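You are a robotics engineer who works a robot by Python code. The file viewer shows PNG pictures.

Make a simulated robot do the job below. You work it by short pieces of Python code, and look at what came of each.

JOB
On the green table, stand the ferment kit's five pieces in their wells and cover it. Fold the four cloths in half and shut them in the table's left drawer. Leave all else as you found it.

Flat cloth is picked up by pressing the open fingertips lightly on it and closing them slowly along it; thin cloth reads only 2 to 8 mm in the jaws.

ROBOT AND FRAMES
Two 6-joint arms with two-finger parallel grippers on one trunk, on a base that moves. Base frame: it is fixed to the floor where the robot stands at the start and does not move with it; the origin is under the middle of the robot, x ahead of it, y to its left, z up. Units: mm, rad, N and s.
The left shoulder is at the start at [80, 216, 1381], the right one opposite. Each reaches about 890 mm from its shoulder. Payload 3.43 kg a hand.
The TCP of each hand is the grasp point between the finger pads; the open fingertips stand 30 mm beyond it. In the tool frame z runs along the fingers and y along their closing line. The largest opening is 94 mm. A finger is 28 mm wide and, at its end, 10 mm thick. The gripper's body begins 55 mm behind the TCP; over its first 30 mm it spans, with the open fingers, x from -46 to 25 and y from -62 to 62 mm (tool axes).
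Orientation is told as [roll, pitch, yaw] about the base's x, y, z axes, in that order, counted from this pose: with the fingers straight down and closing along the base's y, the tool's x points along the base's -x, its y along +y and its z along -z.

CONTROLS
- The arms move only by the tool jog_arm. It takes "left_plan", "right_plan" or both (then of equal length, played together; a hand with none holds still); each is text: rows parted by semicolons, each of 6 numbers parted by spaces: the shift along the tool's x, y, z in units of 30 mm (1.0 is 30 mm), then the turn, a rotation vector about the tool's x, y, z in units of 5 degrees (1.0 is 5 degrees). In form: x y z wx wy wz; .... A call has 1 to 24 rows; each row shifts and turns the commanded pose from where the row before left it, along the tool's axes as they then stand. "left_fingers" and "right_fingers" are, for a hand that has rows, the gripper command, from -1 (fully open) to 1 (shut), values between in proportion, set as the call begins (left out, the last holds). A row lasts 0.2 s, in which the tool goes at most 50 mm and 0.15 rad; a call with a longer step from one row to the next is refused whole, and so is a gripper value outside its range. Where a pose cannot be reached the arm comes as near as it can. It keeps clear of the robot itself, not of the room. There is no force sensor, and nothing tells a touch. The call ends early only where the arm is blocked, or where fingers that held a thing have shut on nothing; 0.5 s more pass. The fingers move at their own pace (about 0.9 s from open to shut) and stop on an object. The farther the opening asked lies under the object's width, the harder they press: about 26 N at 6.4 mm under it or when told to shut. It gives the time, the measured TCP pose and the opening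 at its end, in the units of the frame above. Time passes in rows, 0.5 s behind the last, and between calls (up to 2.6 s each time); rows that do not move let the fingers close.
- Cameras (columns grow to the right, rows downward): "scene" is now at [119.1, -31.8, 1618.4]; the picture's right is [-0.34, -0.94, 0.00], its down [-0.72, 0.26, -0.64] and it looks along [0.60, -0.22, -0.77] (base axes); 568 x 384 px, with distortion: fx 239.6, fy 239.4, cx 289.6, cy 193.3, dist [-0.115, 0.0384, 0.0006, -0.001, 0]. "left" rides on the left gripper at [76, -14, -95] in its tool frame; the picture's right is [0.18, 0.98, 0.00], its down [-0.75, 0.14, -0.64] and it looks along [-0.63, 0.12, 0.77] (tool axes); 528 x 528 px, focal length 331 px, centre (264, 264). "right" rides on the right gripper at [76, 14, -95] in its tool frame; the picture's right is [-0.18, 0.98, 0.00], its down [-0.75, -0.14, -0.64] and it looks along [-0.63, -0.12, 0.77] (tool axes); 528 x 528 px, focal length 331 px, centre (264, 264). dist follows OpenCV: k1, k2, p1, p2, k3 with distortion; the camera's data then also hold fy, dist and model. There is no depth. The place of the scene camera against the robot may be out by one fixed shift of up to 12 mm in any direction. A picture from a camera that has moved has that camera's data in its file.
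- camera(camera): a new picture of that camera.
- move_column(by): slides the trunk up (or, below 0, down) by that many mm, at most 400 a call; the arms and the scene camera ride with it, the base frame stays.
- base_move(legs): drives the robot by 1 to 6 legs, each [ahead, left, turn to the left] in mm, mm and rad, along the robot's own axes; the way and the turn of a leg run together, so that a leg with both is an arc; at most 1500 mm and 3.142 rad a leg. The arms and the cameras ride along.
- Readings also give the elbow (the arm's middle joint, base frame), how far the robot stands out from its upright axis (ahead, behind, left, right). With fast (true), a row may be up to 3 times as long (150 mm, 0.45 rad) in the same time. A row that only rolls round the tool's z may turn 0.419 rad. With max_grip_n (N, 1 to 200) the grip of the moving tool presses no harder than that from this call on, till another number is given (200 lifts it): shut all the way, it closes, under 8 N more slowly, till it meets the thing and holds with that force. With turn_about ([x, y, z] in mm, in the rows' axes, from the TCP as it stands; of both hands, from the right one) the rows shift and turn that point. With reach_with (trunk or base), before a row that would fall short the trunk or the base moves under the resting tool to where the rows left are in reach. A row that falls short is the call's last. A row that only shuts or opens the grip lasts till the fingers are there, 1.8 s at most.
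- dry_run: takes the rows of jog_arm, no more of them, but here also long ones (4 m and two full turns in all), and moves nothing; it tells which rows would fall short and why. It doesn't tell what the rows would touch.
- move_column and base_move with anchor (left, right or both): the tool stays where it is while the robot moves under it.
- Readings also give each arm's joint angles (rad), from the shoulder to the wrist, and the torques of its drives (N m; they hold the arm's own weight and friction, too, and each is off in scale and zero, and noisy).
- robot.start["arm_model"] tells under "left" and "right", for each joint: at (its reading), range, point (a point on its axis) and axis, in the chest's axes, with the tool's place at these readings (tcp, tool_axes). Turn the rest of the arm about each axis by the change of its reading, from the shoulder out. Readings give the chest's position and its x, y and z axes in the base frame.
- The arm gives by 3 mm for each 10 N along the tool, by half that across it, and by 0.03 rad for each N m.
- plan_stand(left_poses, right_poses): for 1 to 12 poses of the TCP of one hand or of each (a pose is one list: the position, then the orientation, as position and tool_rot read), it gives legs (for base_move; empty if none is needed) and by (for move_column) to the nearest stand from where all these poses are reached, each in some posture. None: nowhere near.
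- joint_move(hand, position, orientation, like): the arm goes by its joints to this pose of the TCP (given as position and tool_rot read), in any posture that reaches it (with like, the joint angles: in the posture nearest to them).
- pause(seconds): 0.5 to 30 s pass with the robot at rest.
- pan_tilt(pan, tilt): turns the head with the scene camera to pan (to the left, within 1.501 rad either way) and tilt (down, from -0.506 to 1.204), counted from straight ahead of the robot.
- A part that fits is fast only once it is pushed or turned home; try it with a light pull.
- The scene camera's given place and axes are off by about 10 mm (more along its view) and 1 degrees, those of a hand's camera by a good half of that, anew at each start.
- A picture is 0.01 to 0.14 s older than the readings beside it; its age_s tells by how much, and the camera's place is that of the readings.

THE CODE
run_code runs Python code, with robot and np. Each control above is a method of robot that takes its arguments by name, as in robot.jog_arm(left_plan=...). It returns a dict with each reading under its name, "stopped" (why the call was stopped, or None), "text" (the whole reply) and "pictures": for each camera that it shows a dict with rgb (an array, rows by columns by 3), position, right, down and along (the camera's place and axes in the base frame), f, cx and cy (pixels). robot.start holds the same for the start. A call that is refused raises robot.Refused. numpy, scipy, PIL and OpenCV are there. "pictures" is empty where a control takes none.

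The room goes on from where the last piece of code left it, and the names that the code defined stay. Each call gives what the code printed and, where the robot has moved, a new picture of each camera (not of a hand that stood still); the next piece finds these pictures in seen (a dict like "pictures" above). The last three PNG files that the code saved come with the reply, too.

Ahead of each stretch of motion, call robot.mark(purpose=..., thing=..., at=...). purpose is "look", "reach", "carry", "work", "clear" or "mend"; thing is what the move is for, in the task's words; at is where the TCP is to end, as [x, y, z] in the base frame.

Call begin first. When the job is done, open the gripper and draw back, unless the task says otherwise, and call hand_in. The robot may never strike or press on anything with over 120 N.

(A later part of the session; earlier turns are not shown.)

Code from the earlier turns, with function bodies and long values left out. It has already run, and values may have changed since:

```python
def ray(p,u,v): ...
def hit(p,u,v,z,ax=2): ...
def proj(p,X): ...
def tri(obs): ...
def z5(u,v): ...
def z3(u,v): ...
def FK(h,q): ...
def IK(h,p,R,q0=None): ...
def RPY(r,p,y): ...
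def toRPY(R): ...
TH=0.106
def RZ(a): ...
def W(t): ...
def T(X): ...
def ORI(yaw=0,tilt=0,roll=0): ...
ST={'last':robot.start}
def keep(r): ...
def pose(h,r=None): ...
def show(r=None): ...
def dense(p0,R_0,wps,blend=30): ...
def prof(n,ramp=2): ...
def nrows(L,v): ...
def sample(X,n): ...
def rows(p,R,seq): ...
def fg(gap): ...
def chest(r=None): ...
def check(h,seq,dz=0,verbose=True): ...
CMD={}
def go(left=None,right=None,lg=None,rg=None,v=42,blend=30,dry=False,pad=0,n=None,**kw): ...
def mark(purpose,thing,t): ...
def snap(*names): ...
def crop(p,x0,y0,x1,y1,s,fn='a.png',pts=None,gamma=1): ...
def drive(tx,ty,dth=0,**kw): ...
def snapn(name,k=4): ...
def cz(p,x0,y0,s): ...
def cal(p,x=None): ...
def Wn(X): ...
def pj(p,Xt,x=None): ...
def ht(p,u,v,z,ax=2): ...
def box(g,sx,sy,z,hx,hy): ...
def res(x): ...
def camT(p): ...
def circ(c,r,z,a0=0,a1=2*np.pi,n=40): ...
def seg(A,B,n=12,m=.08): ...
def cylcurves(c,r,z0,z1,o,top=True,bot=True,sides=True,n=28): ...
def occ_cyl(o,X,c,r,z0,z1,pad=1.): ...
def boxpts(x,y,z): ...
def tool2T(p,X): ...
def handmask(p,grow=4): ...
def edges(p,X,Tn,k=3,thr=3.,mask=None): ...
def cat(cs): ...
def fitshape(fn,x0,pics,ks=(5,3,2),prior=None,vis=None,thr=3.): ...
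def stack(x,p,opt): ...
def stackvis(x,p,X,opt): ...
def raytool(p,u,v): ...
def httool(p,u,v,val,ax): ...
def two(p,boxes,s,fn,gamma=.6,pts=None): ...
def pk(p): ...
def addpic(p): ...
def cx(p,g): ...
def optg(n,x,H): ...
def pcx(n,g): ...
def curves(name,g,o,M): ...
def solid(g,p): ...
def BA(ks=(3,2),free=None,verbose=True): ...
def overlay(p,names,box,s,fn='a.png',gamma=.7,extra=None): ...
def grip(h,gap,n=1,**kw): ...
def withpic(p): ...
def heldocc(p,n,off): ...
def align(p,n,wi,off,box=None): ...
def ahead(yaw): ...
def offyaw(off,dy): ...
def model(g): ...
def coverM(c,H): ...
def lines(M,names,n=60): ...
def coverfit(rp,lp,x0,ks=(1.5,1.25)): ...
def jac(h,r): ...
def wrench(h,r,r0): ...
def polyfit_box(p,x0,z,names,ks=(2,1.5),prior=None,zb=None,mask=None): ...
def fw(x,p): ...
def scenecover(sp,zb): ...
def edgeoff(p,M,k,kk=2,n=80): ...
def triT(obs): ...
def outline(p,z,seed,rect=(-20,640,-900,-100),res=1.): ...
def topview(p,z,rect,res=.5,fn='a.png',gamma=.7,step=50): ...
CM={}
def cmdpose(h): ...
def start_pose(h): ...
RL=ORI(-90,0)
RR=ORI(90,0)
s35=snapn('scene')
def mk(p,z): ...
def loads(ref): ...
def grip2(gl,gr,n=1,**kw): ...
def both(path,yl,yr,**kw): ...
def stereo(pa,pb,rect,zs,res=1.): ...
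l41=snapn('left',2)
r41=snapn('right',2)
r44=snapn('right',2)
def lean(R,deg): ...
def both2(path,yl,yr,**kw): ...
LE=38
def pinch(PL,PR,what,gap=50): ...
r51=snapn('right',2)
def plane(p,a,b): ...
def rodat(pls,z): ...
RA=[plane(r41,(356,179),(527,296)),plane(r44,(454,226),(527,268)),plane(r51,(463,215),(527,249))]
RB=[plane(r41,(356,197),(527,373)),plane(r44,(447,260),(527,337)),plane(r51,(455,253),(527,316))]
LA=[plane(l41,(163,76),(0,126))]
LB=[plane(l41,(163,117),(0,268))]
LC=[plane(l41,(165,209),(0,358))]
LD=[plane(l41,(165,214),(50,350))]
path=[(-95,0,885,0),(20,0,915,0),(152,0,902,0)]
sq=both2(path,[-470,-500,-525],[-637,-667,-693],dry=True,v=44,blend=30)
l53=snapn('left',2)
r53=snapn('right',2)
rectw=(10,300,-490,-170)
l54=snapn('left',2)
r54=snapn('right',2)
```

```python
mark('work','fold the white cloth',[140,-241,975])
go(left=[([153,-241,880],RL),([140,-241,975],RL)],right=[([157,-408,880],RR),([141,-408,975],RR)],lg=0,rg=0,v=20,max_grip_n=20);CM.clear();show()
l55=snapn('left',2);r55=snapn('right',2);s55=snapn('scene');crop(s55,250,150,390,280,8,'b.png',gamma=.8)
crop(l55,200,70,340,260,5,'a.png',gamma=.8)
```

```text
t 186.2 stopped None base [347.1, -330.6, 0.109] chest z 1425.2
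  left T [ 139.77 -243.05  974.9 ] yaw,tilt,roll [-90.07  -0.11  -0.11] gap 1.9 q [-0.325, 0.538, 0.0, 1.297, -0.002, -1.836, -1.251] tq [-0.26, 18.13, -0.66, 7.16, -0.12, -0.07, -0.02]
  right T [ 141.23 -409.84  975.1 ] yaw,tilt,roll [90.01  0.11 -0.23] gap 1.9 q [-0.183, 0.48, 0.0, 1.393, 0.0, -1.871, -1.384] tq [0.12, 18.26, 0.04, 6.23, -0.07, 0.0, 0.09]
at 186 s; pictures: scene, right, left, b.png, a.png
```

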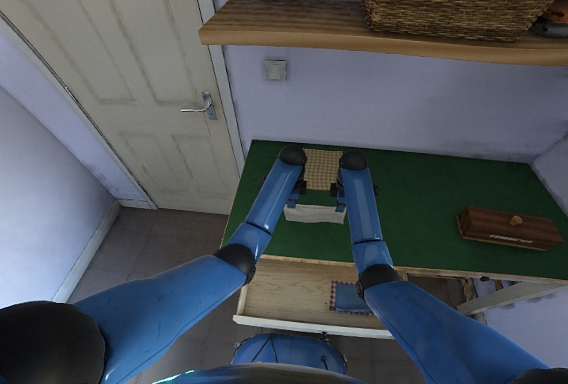

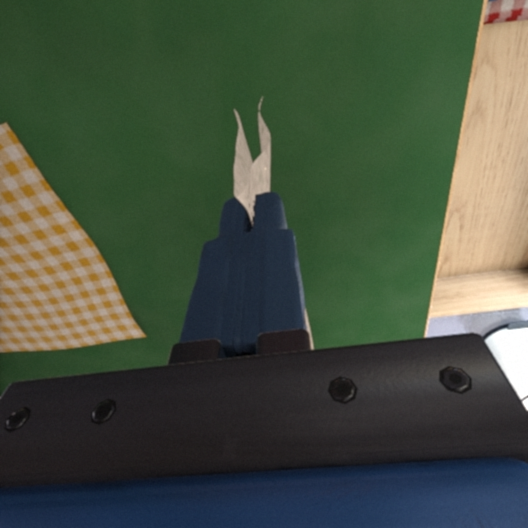

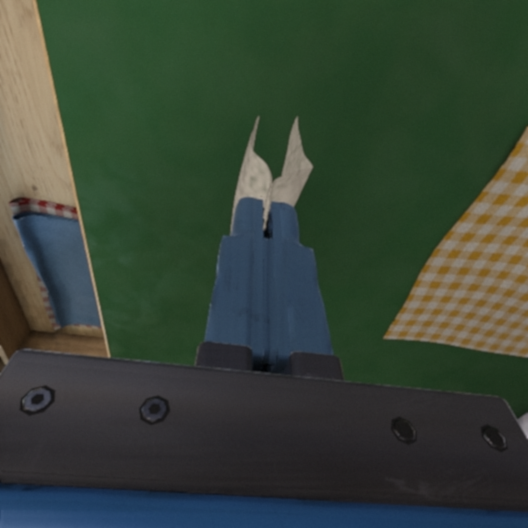

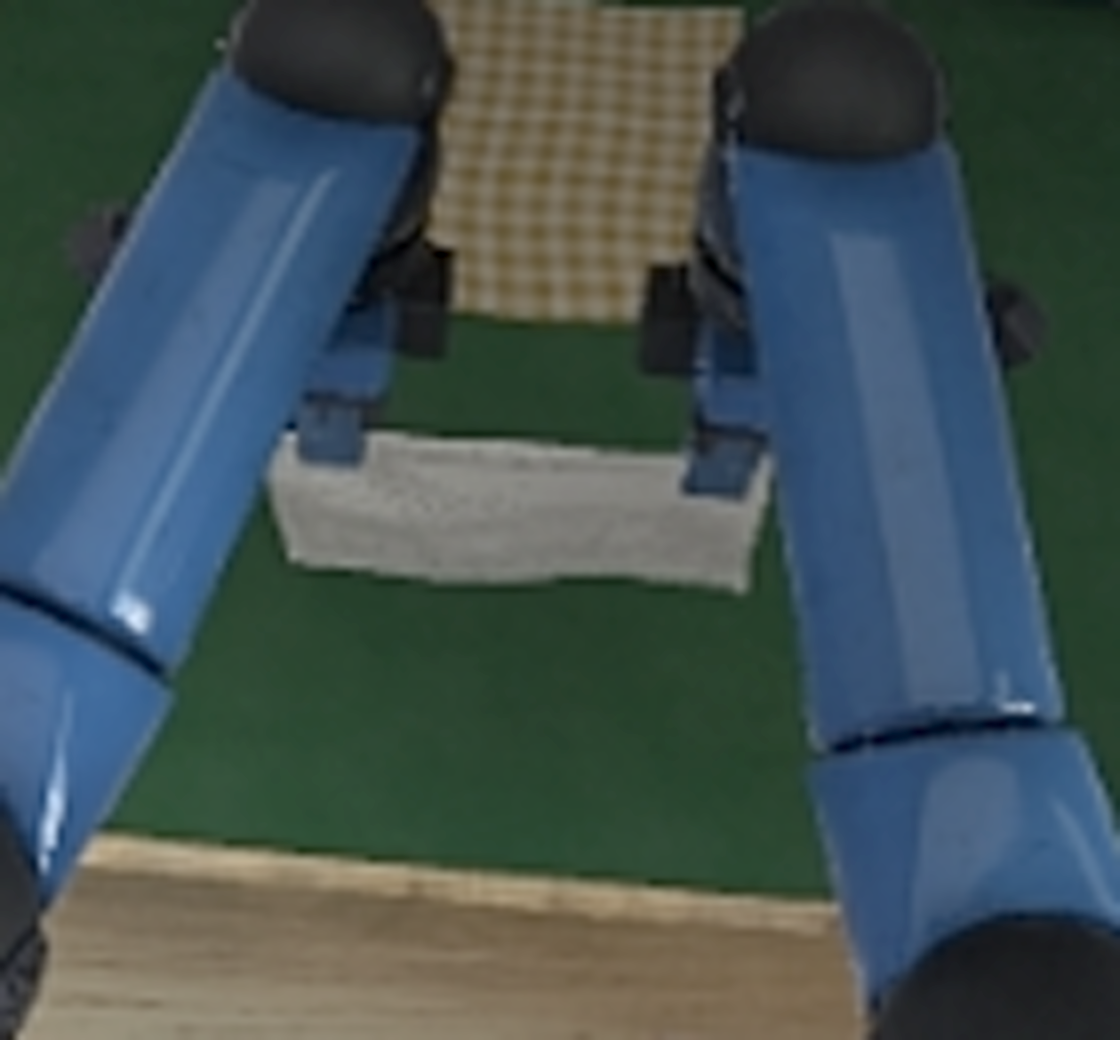

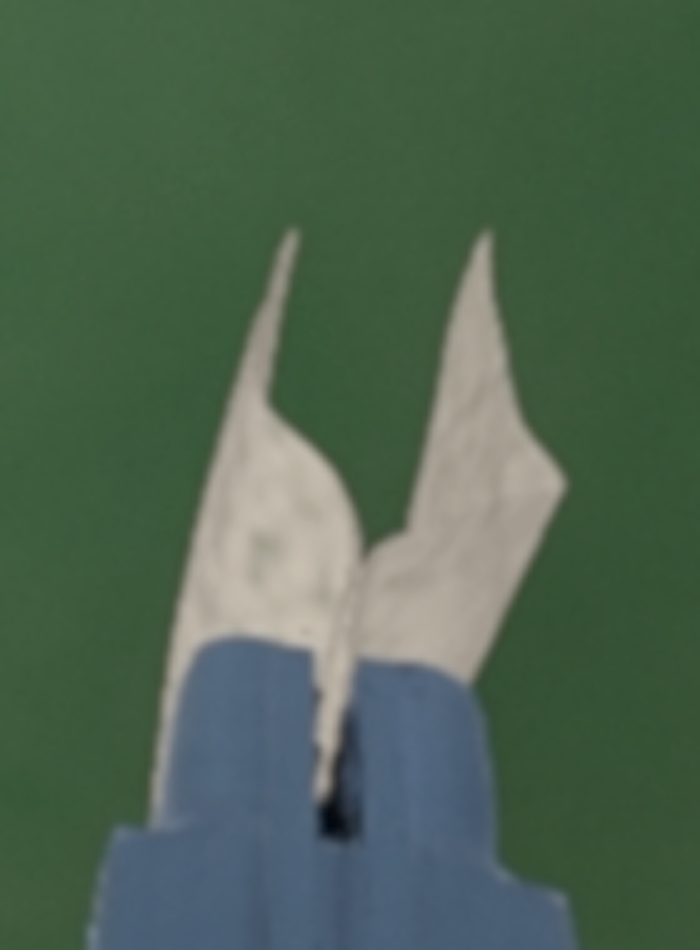

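```python
YL,YR=-174.5,-341.5
p2=[(50,0,974,7),(-34,0,970,9),(-24,0,834,0)];yl=[YL-30,YL,YL];yr=[YR-30,YR,YR]
sq=both2(p2,yl,yr,dry=True,v=26,blend=14);assert all(check(h,sq[h])[0]<1.5 for h in sq)
mark('carry','folded white cloth into the left drawer',[-133,YL,728])
both2(p2,yl,yr,v=26,blend=14);show()
```

```text
rows 15
left worst 0.0 q end [-0.29  0.    0.    1.61 -0.   -1.61 -1.29] max dq 0.13760904641817695
right worst 0.0 q end [-0.45  0.06  0.    1.54  0.   -1.6  -1.12] max dq 0.11091018516387008
every row is in reach
t 189.7 stopped None base [347.1, -330.6, 0.109] chest z 1425.2
  left T [ -23.98 -174.34  833.6 ] yaw,tilt,roll [-90.07  -0.23   0.11] gap 1.9 q [-0.29, 0.002, 0.0, 1.609, -0.003, -1.611, -1.286] tq [0.03, 9.48, -0.58, 7.22, -0.23, -0.01, 0.0]
  right T [ -24.74 -341.2   833.7 ] yaw,tilt,roll [90.01 -0.    0.29] gap 1.9 q [-0.447, 0.065, 0.0, 1.538, 0.002, -1.606, -1.122] tq [-0.23, 9.81, 0.04, 6.65, -0.14, 0.02, 0.15]
at 190 s; pictures: scene, right, left
```

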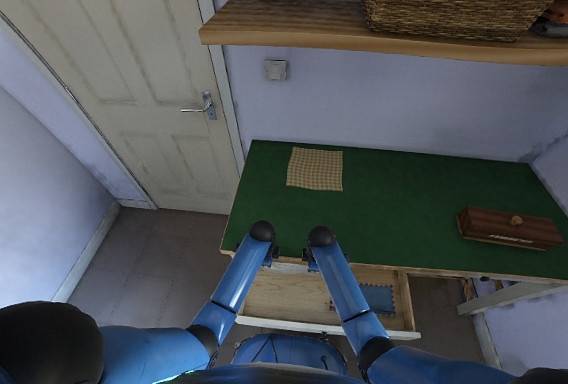

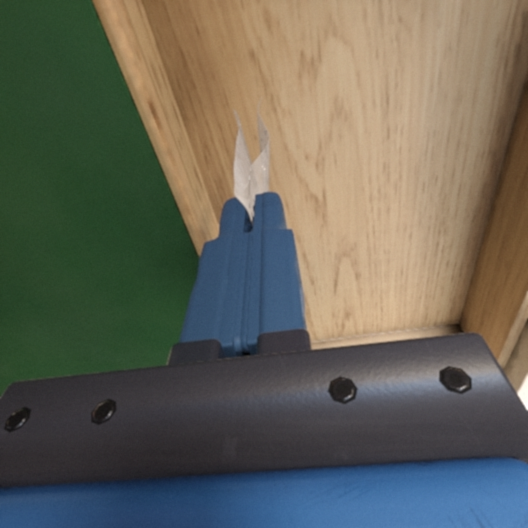

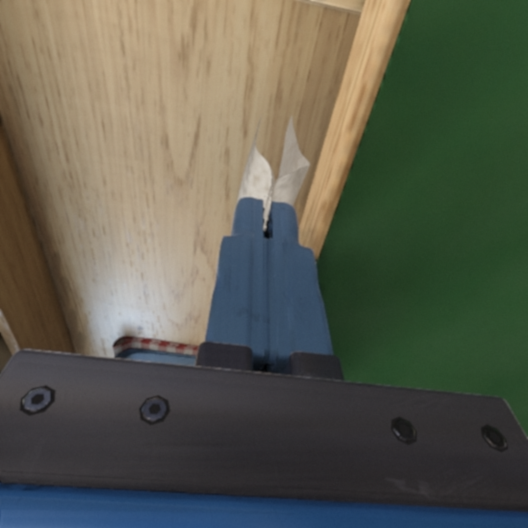

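```python
both([(-25,0,808),(-64,0,790),(-131,0,727.5)],YL,YR,v=16,blend=5);show()
l56=snapn('left',2);r56=snapn('right',2)
rectl=(-230,30,-440,-90);topview(r56,690,rectl,.4,'a.png',gamma=1.1);topview(l56,690,rectl,.4,'b.png',gamma=1.1)
```

```text
t 192.8 stopped None base [347.1, -330.6, 0.109] chest z 1425.2
  left T [-131.36 -175.08  727.5 ] yaw,tilt,roll [-90.07   0.29   0.11] gap 1.9 q [-0.405, -0.204, 0.0, 1.471, 0.003, -1.264, -1.171] tq [-0.37, 4.56, -0.32, 7.58, -0.17, 0.05, 0.06]
  right T [-130.43 -341.22  727.7 ] yaw,tilt,roll [90.01 -0.   -0.23] gap 1.9 q [-0.609, -0.12, 0.0, 1.395, -0.002, -1.271, -0.958] tq [0.27, 7.04, -0.01, 5.9, 0.01, 0.01, 0.06]
at 193 s; pictures: scene, right, left, a.png, b.png
```

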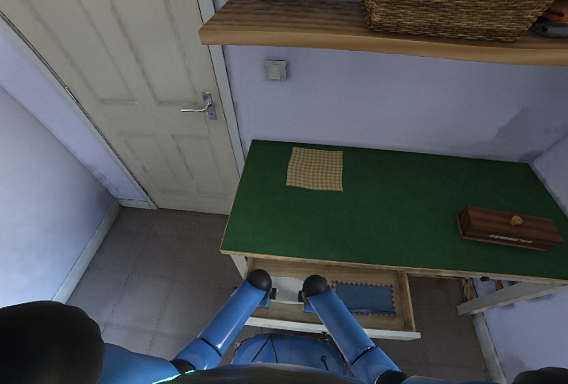

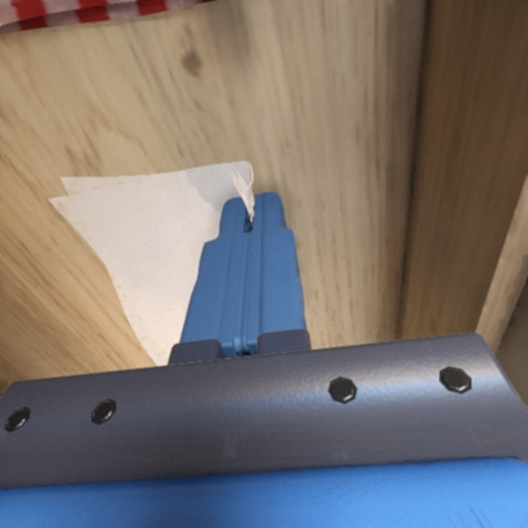

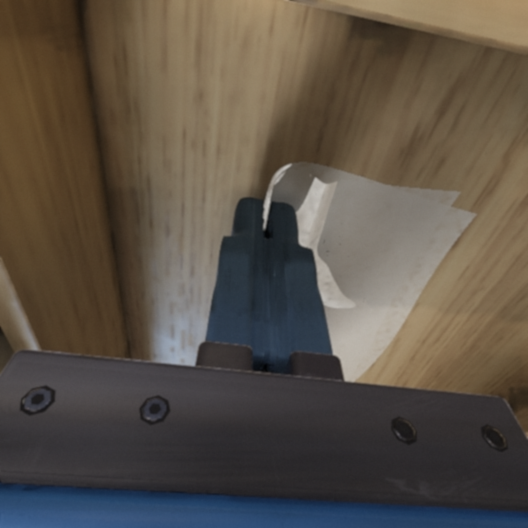

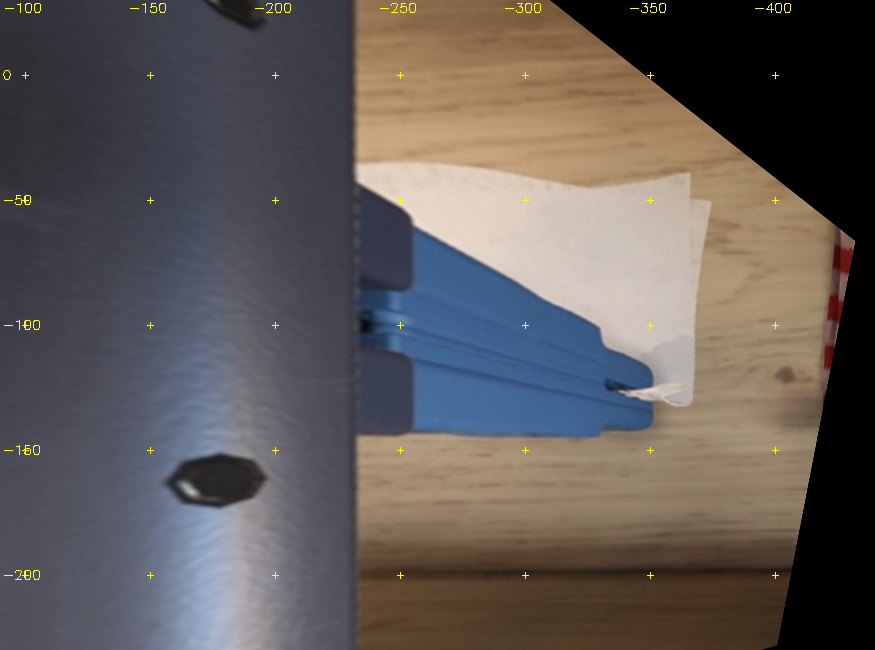

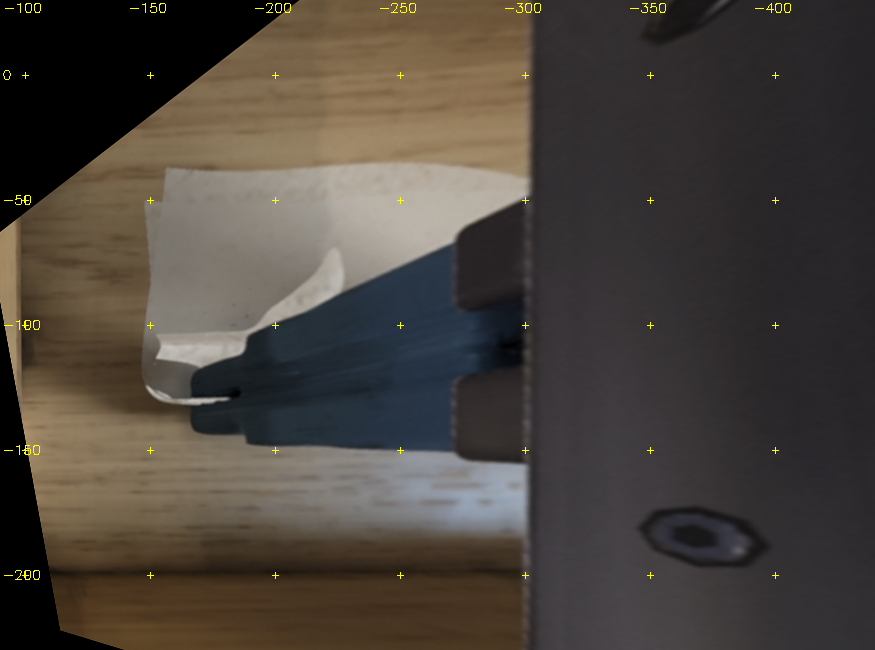

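```python
l56=snapn('left',6);r56=snapn('right',6)
def enh(p,box,s,fn,lo=60,hi=210):
    q=np.clip((p['rgb'].astype(float)-lo)/(hi-lo)*255,0,255).astype(np.uint8);crop(q,*box,s,fn)
enh(l56,(230,130,490,390),5,'a.png',40,200);enh(r56,(30,130,290,390),5,'b.png',120,235)
```

```text
at 193 s; pictures: a.png, b.png
```

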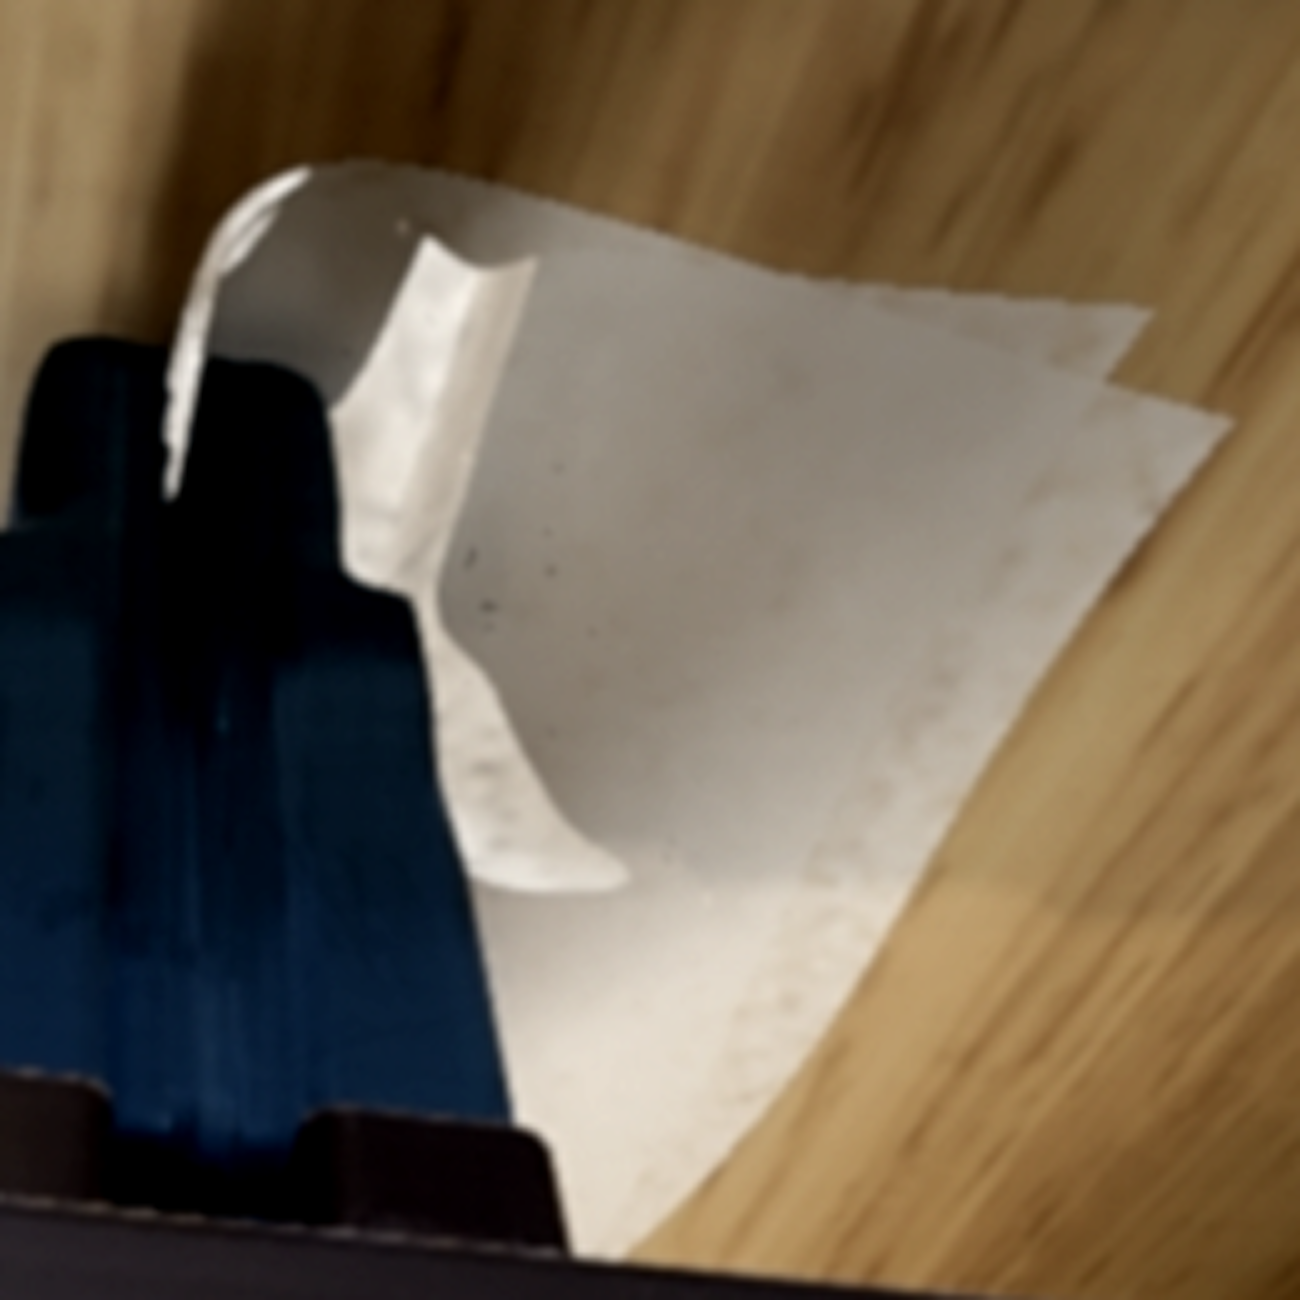

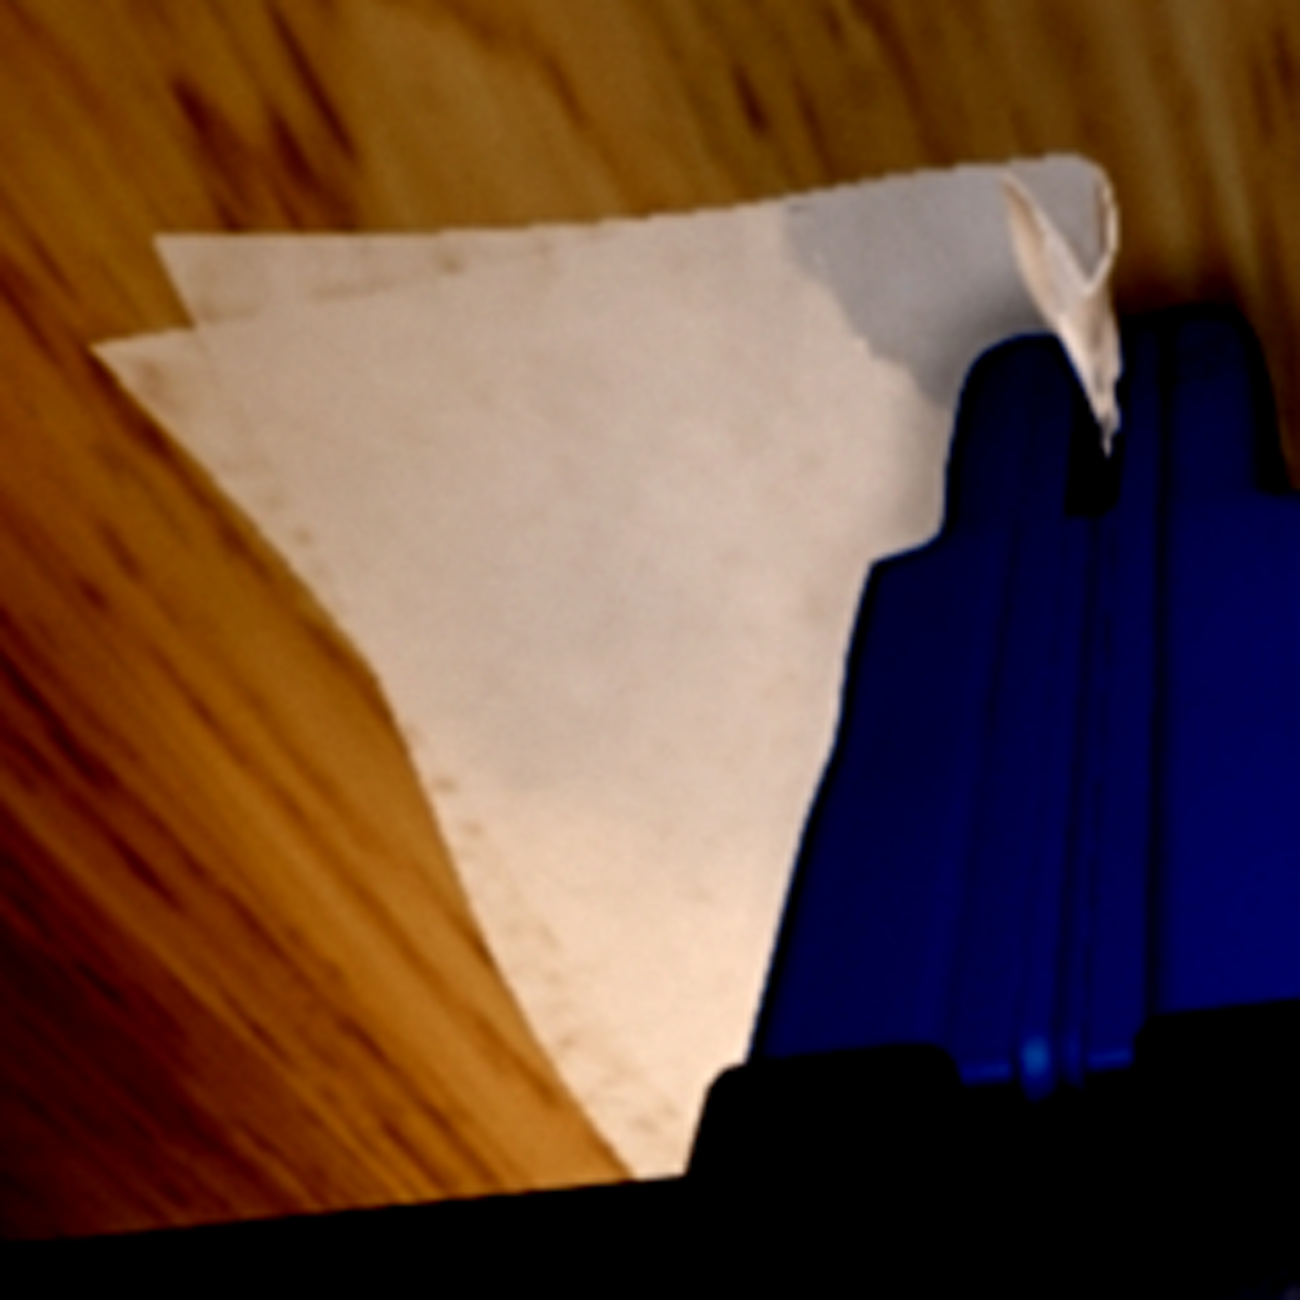

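```python
both([(-142,0,728.5)],YL,YR,v=6);show()
l57=snapn('left',4);r57=snapn('right',4)
topview(r57,690,rectl,.4,'a.png',gamma=1.2);topview(l57,690,rectl,.4,'b.png',gamma=1.1)
```

```text
t 194.1 stopped None base [347.1, -330.6, 0.109] chest z 1425.2
  left T [-141.48 -174.71  728.2 ] yaw,tilt,roll [-89.78  -0.    -0.23] gap 1.9 q [-0.422, -0.227, 0.0, 1.492, 0.002, -1.269, -1.147] tq [0.26, 4.23, -1.24, 7.72, -0.05, 0.06, -0.04]
  right T [-142.23 -341.47  728.8 ] yaw,tilt,roll [89.95 -0.    0.29] gap 1.9 q [-0.63, -0.145, 0.0, 1.422, 0.003, -1.281, -0.939] tq [-0.04, 6.1, 0.1, 5.45, -0.03, 0.12, 0.08]
at 194 s; pictures: scene, right, left, a.png, b.png
```

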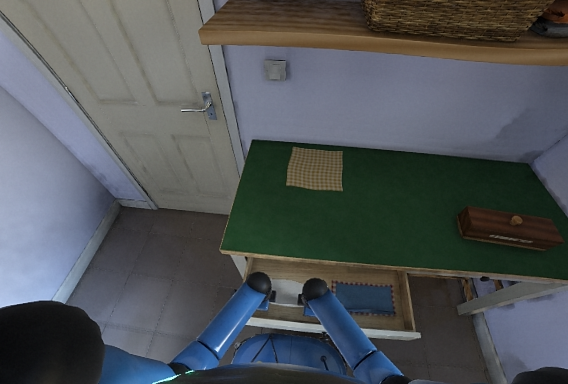

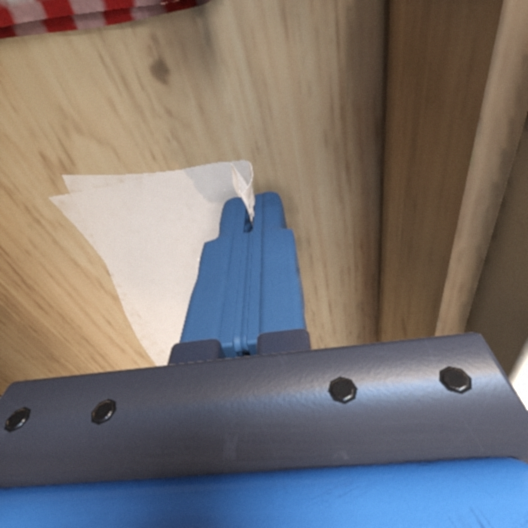

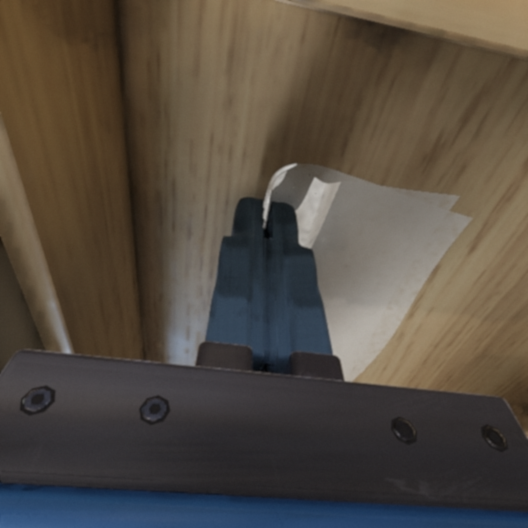

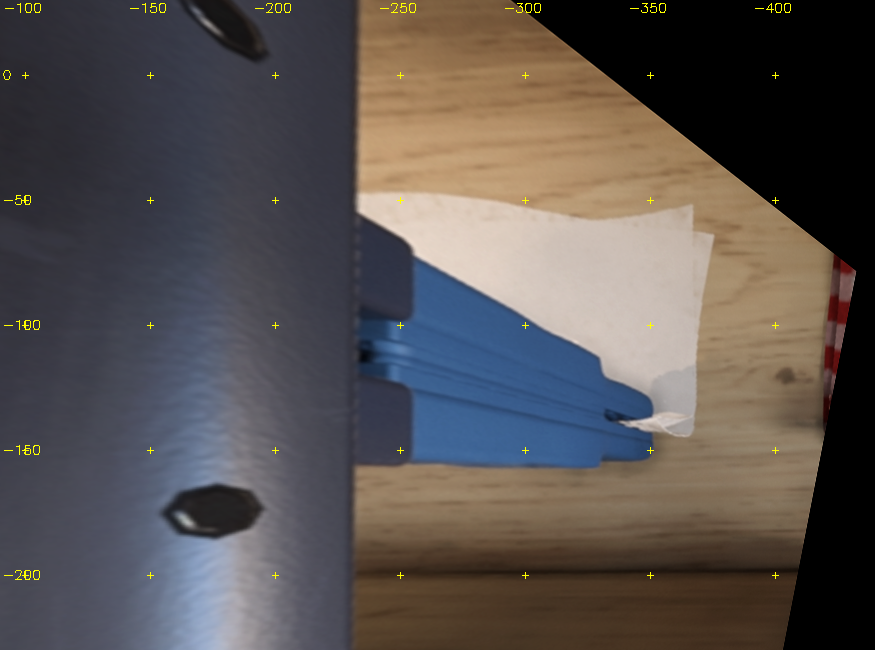

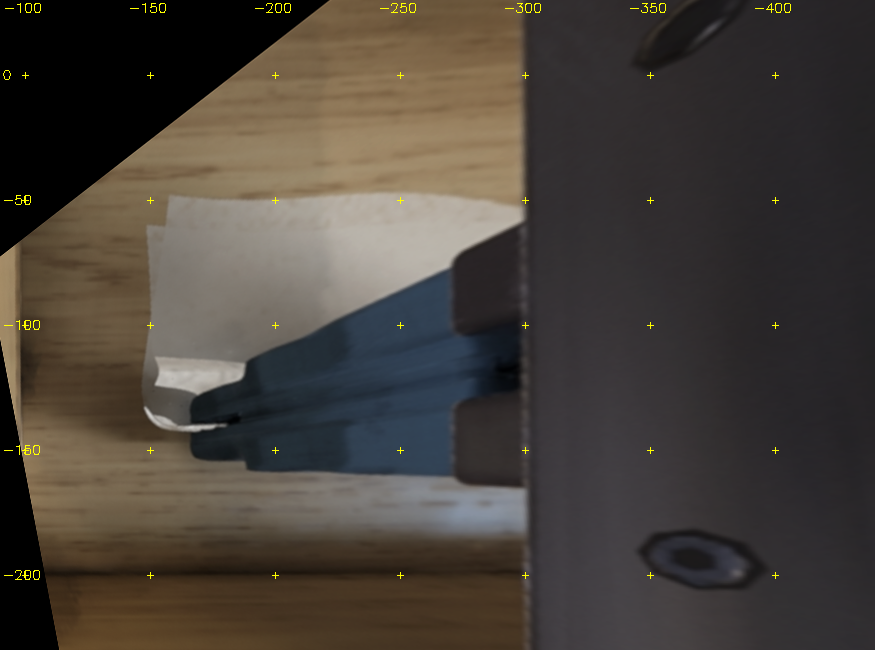

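```python
mark('clear','folded white cloth',[-130,YL,815])
grip2(18,18)
both([(-154,0,731),(-163,0,741),(-155,0,778),(-130,0,815)],YL,YR,v=14,blend=5);show()
l58=snapn('left',4);r58=snapn('right',4);s58=snapn('scene',3)
topview(r58,690,rectl,.4,'a.png',gamma=1.2);topview(l58,690,rectl,.4,'b.png',gamma=1.1)
```

```text
t 197.4 stopped None base [347.1, -330.6, 0.109] chest z 1425.2
  left T [-129.75 -174.15  815.2 ] yaw,tilt,roll [-90.18  -0.    -0.11] gap 17.9 q [-0.401, -0.265, 0.0, 1.81, 0.002, -1.546, -1.176] tq [0.32, 4.38, -0.8, 8.05, -0.12, -0.06, 0.01]
  right T [-130.13 -341.25  815.2 ] yaw,tilt,roll [89.95  0.11 -0.23] gap 17.9 q [-0.609, -0.187, 0.0, 1.742, -0.002, -1.552, -0.96] tq [-0.48, 5.96, 0.06, 6.11, -0.11, 0.06, 0.19]
at 197 s; pictures: scene, right, left, a.png, b.png
```

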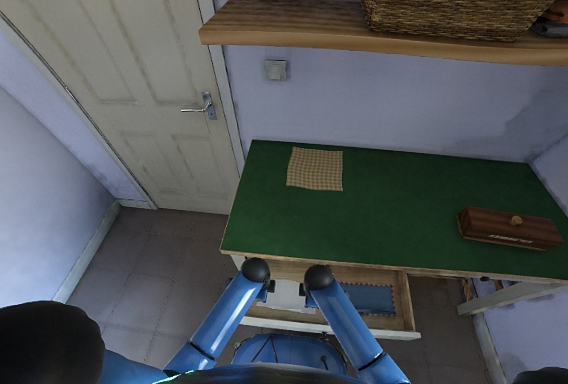

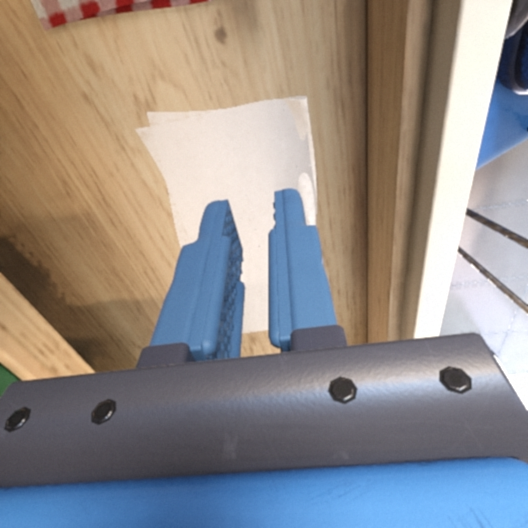

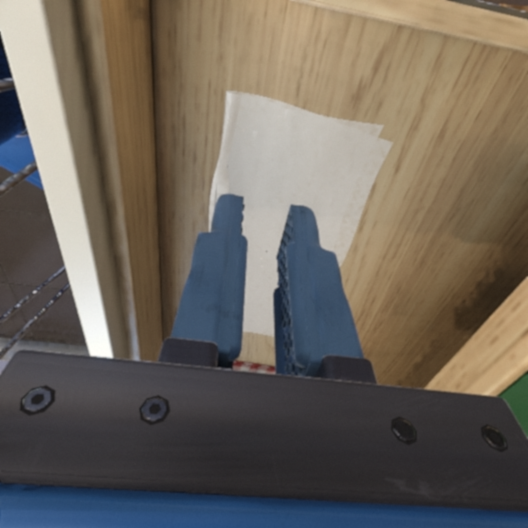

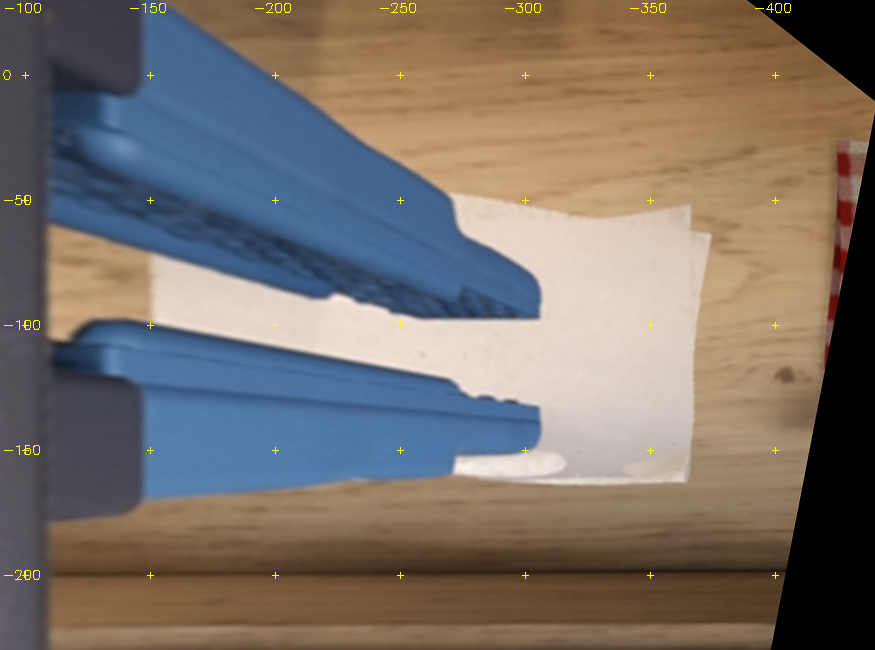

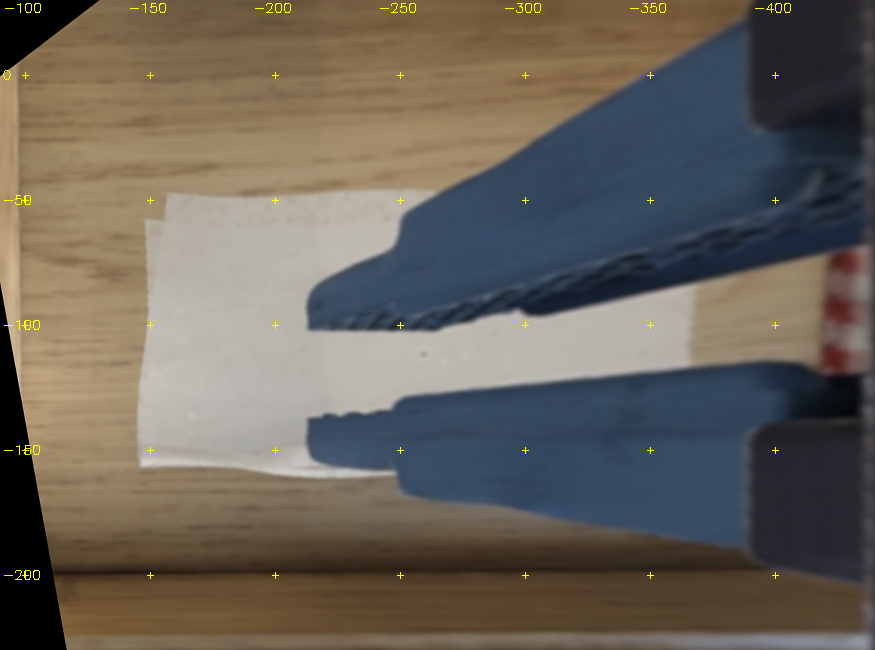

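```python
path=[(-90,0,890,3),(80,0,975,20),(310,0,1022,LE)];yl=[-180,-205,-228];yr=[-350,-390,-420]
sq=both2(path,yl,yr,dry=True,v=44,blend=40);assert all(check(h,sq[h])[0]<1.5 for h in sq)
for h,y,R in(('left',-228,RL),('right',-420,RR)):
    seq=[(W([x,y,z]),lean(R,LE)) for x,z in((310,890),(334,868),(334,853),(250,853),(150,853),(62,853))]+[(W([120,y,897]),lean(R,14)),(W([176,y,895]),R),(W([176,y,850]),R)]
    e_,qs=check(h,seq,dz=-130);print(h,e_);assert e_<1
mark('reach','yellow checked cloth',[333,-228,856])
both2(path,yl,yr,v=44,blend=40)
keep(robot.move_column(by=-130));show()
hov=ST['last'];l59=snapn('left',2);r59=snapn('right',2);s59=snapn('scene',3)
recty=(290,600,-490,-160);topview(l59,823.3,recty,.5,'a.png');topview(r59,823.3,recty,.5,'b.png');crop(s59,210,225,460,335,6,'c.png',gamma=.8)
```

```text
rows 14
left worst 0.0 q end [-0.27  0.66  0.    1.09 -0.19 -1.11 -1.27] max dq 0.15939838442214138
right worst 0.0 q end [-0.15  0.61  0.    1.18 -0.1  -1.14 -1.4 ] max dq 0.1439838907519413
every row is in reach
left 2.912816498980411e-12
right 8.787024562312921e-11
t 203.5 stopped None base [347.1, -330.6, 0.109] chest z 1295.0
  left T [ 309.37 -227.51  894.4 ] yaw,tilt,roll [-89.67   0.11  38.22] gap 17.9 q [-0.276, 0.658, 0.0, 1.105, -0.188, -1.122, -1.267] tq [0.22, 20.14, -0.87, 8.08, -0.36, 0.7, -0.01]
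  right T [ 310.63 -418.82  892.5 ] yaw,tilt,roll [ 90.13  -0.23 -37.82] gap 17.9 q [-0.155, 0.614, 0.0, 1.18, -0.108, -1.143, -1.405] tq [0.14, 20.12, -0.11, 6.63, -0.18, 0.88, 0.12]
at 204 s; pictures: scene, right, left, a.png, b.png, c.png
```

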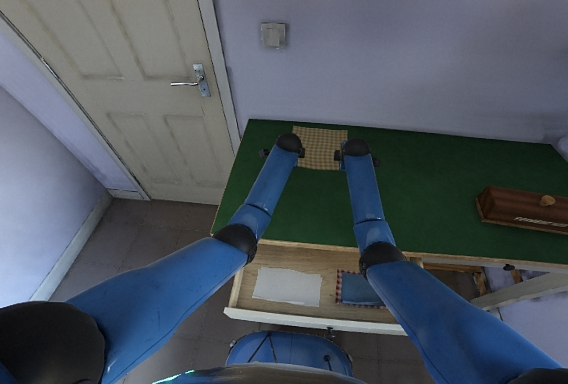

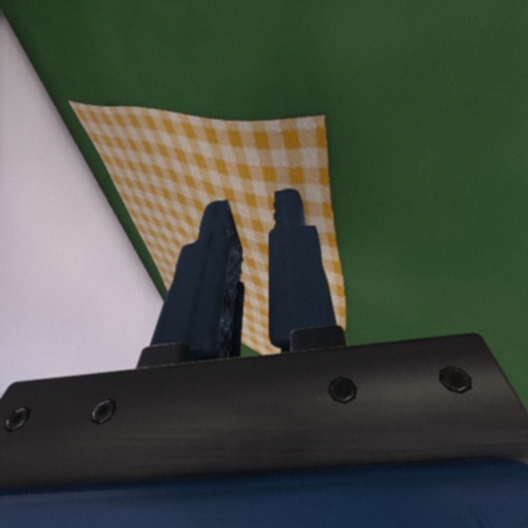

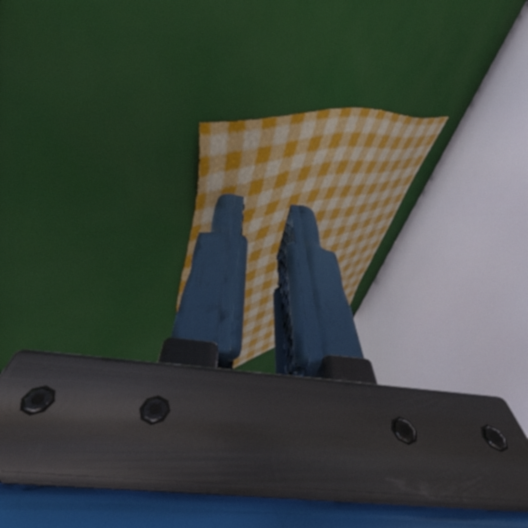

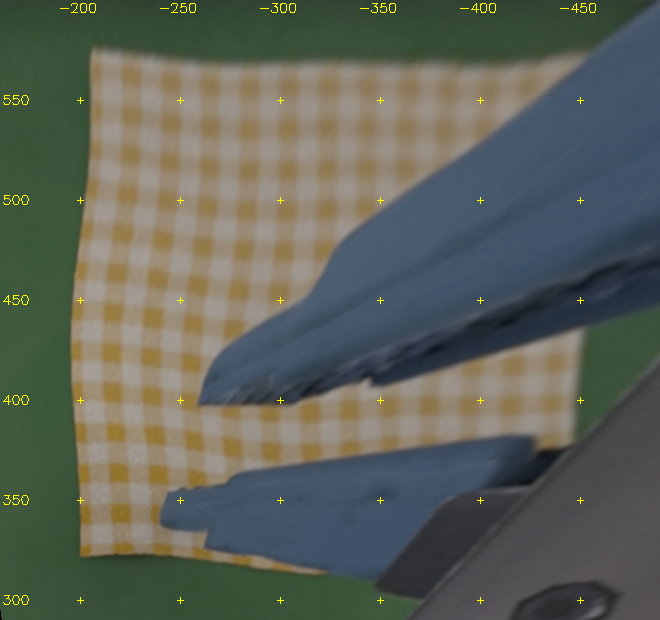

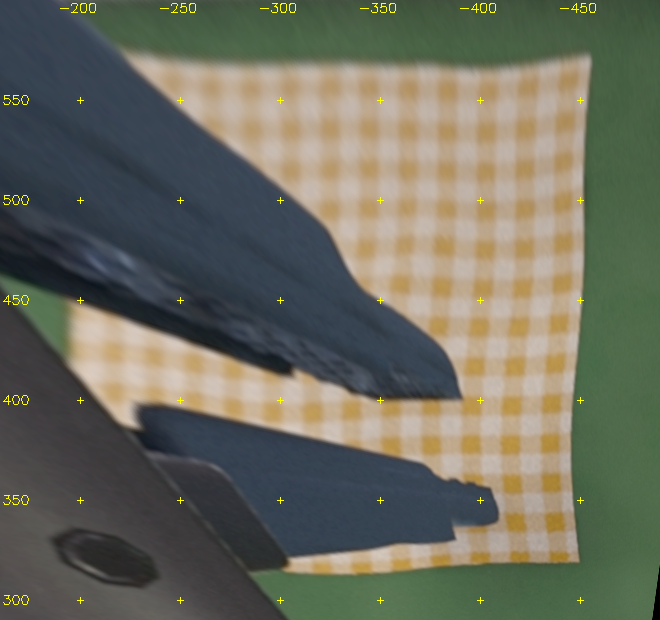

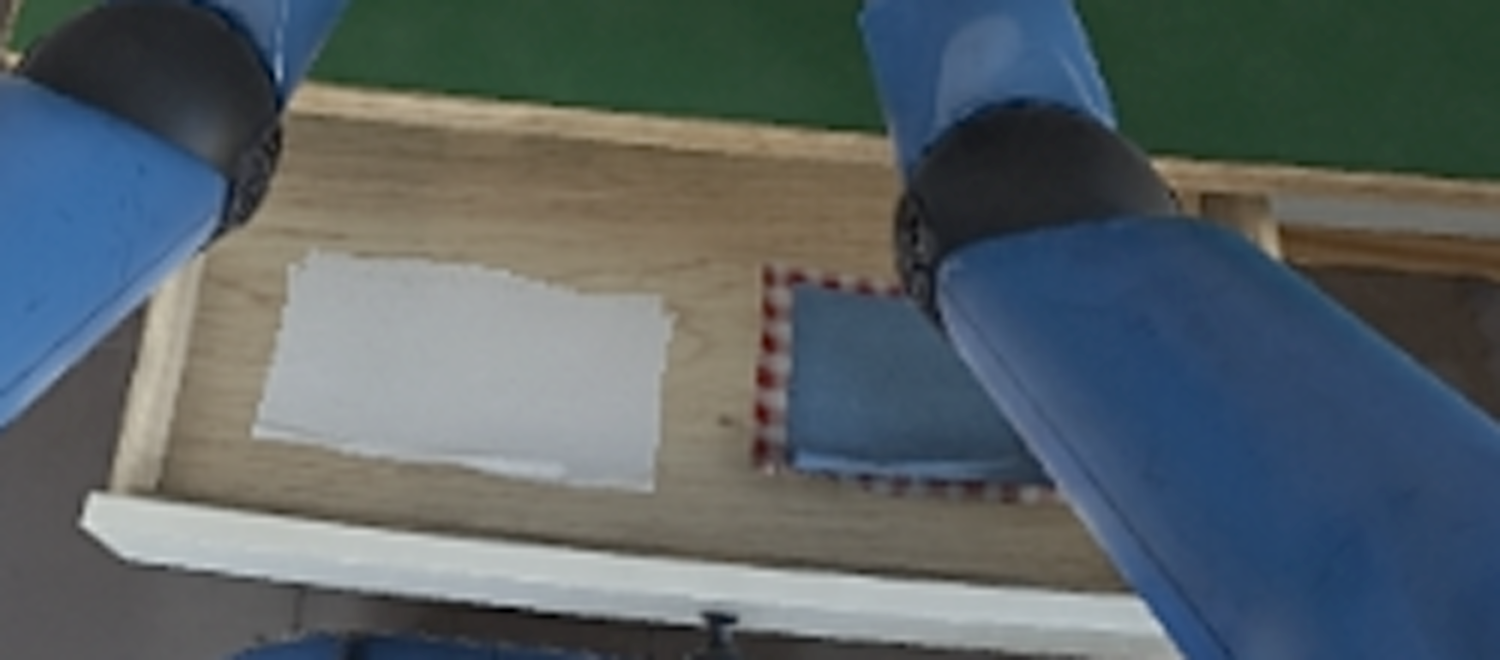

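```python
both2([(333,0,868,LE),(335,0,853.8,LE)],-228,-419,v=14,blend=6);loads(hov)
CM['left']=CMD['left'];CM['right']=CMD['right']
mark('work','slide the yellow checked cloth within reach',[60,-228,858])
both2([(305,0,855,LE),(58,0,855.5,LE)],-228,-419,v=20,blend=6);CM['left']=CMD['left'];CM['right']=CMD['right'];show()
mark('reach','yellow checked cloth',[172,-228,853])
both2([(64,0,880,LE-3),(130,0,899,14),(171,0,898,0)],-228,-419,v=36,blend=10);CM.clear();show()
hov=ST['last'];l60=snapn('left',2);r60=snapn('right',2)
recty=(10,330,-490,-160);topview(l60,823.3,recty,.4,'a.png');topview(r60,823.3,recty,.4,'b.png')
```

```text
left F [-1.62  1.82  6.08] dz 5.4 z 859.2 gap 17.1
right F [ 0.86 -0.99  3.68] dz 4.4 z 858.2 gap 16.7
t 208.8 stopped None base [347.2, -330.6, 0.109] chest z 1295.1
  left T [  60.22 -227.05  858.7 ] yaw,tilt,roll [-90.18   0.23  39.02] gap 16.0 q [-0.475, -0.03, 0.0, 1.99, -0.295, -1.344, -1.126] tq [-1.08, 2.95, -0.51, 4.38, 0.49, -1.19, -0.02]
  right T [  60.43 -417.84  858.  ] yaw,tilt,roll [ 90.01  -0.23 -39.08] gap 16.0 q [-0.286, -0.098, 0.0, 2.059, -0.188, -1.304, -1.297] tq [-0.63, 2.85, -0.1, 2.74, 0.4, -1.12, 0.13]
t 211.1 stopped None base [347.1, -330.6, 0.109] chest z 1295.0
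  left T [ 170.77 -226.74  896.8 ] yaw,tilt,roll [-90.36  -0.     0.  ] gap 17.9 q [-0.279, 0.644, 0.0, 1.278, 0.0, -1.922, -1.3] tq [-0.14, 19.87, -0.49, 7.91, -0.15, -0.09, 0.05]
  right T [ 170.15 -418.75  896.6 ] yaw,tilt,roll [90.01  0.23 -0.11] gap 17.9 q [-0.157, 0.595, 0.0, 1.365, 0.003, -1.957, -1.41] tq [0.29, 19.11, -0.03, 6.49, -0.03, 0.15, 0.06]
at 211 s; pictures: scene, right, left, a.png, b.png
```

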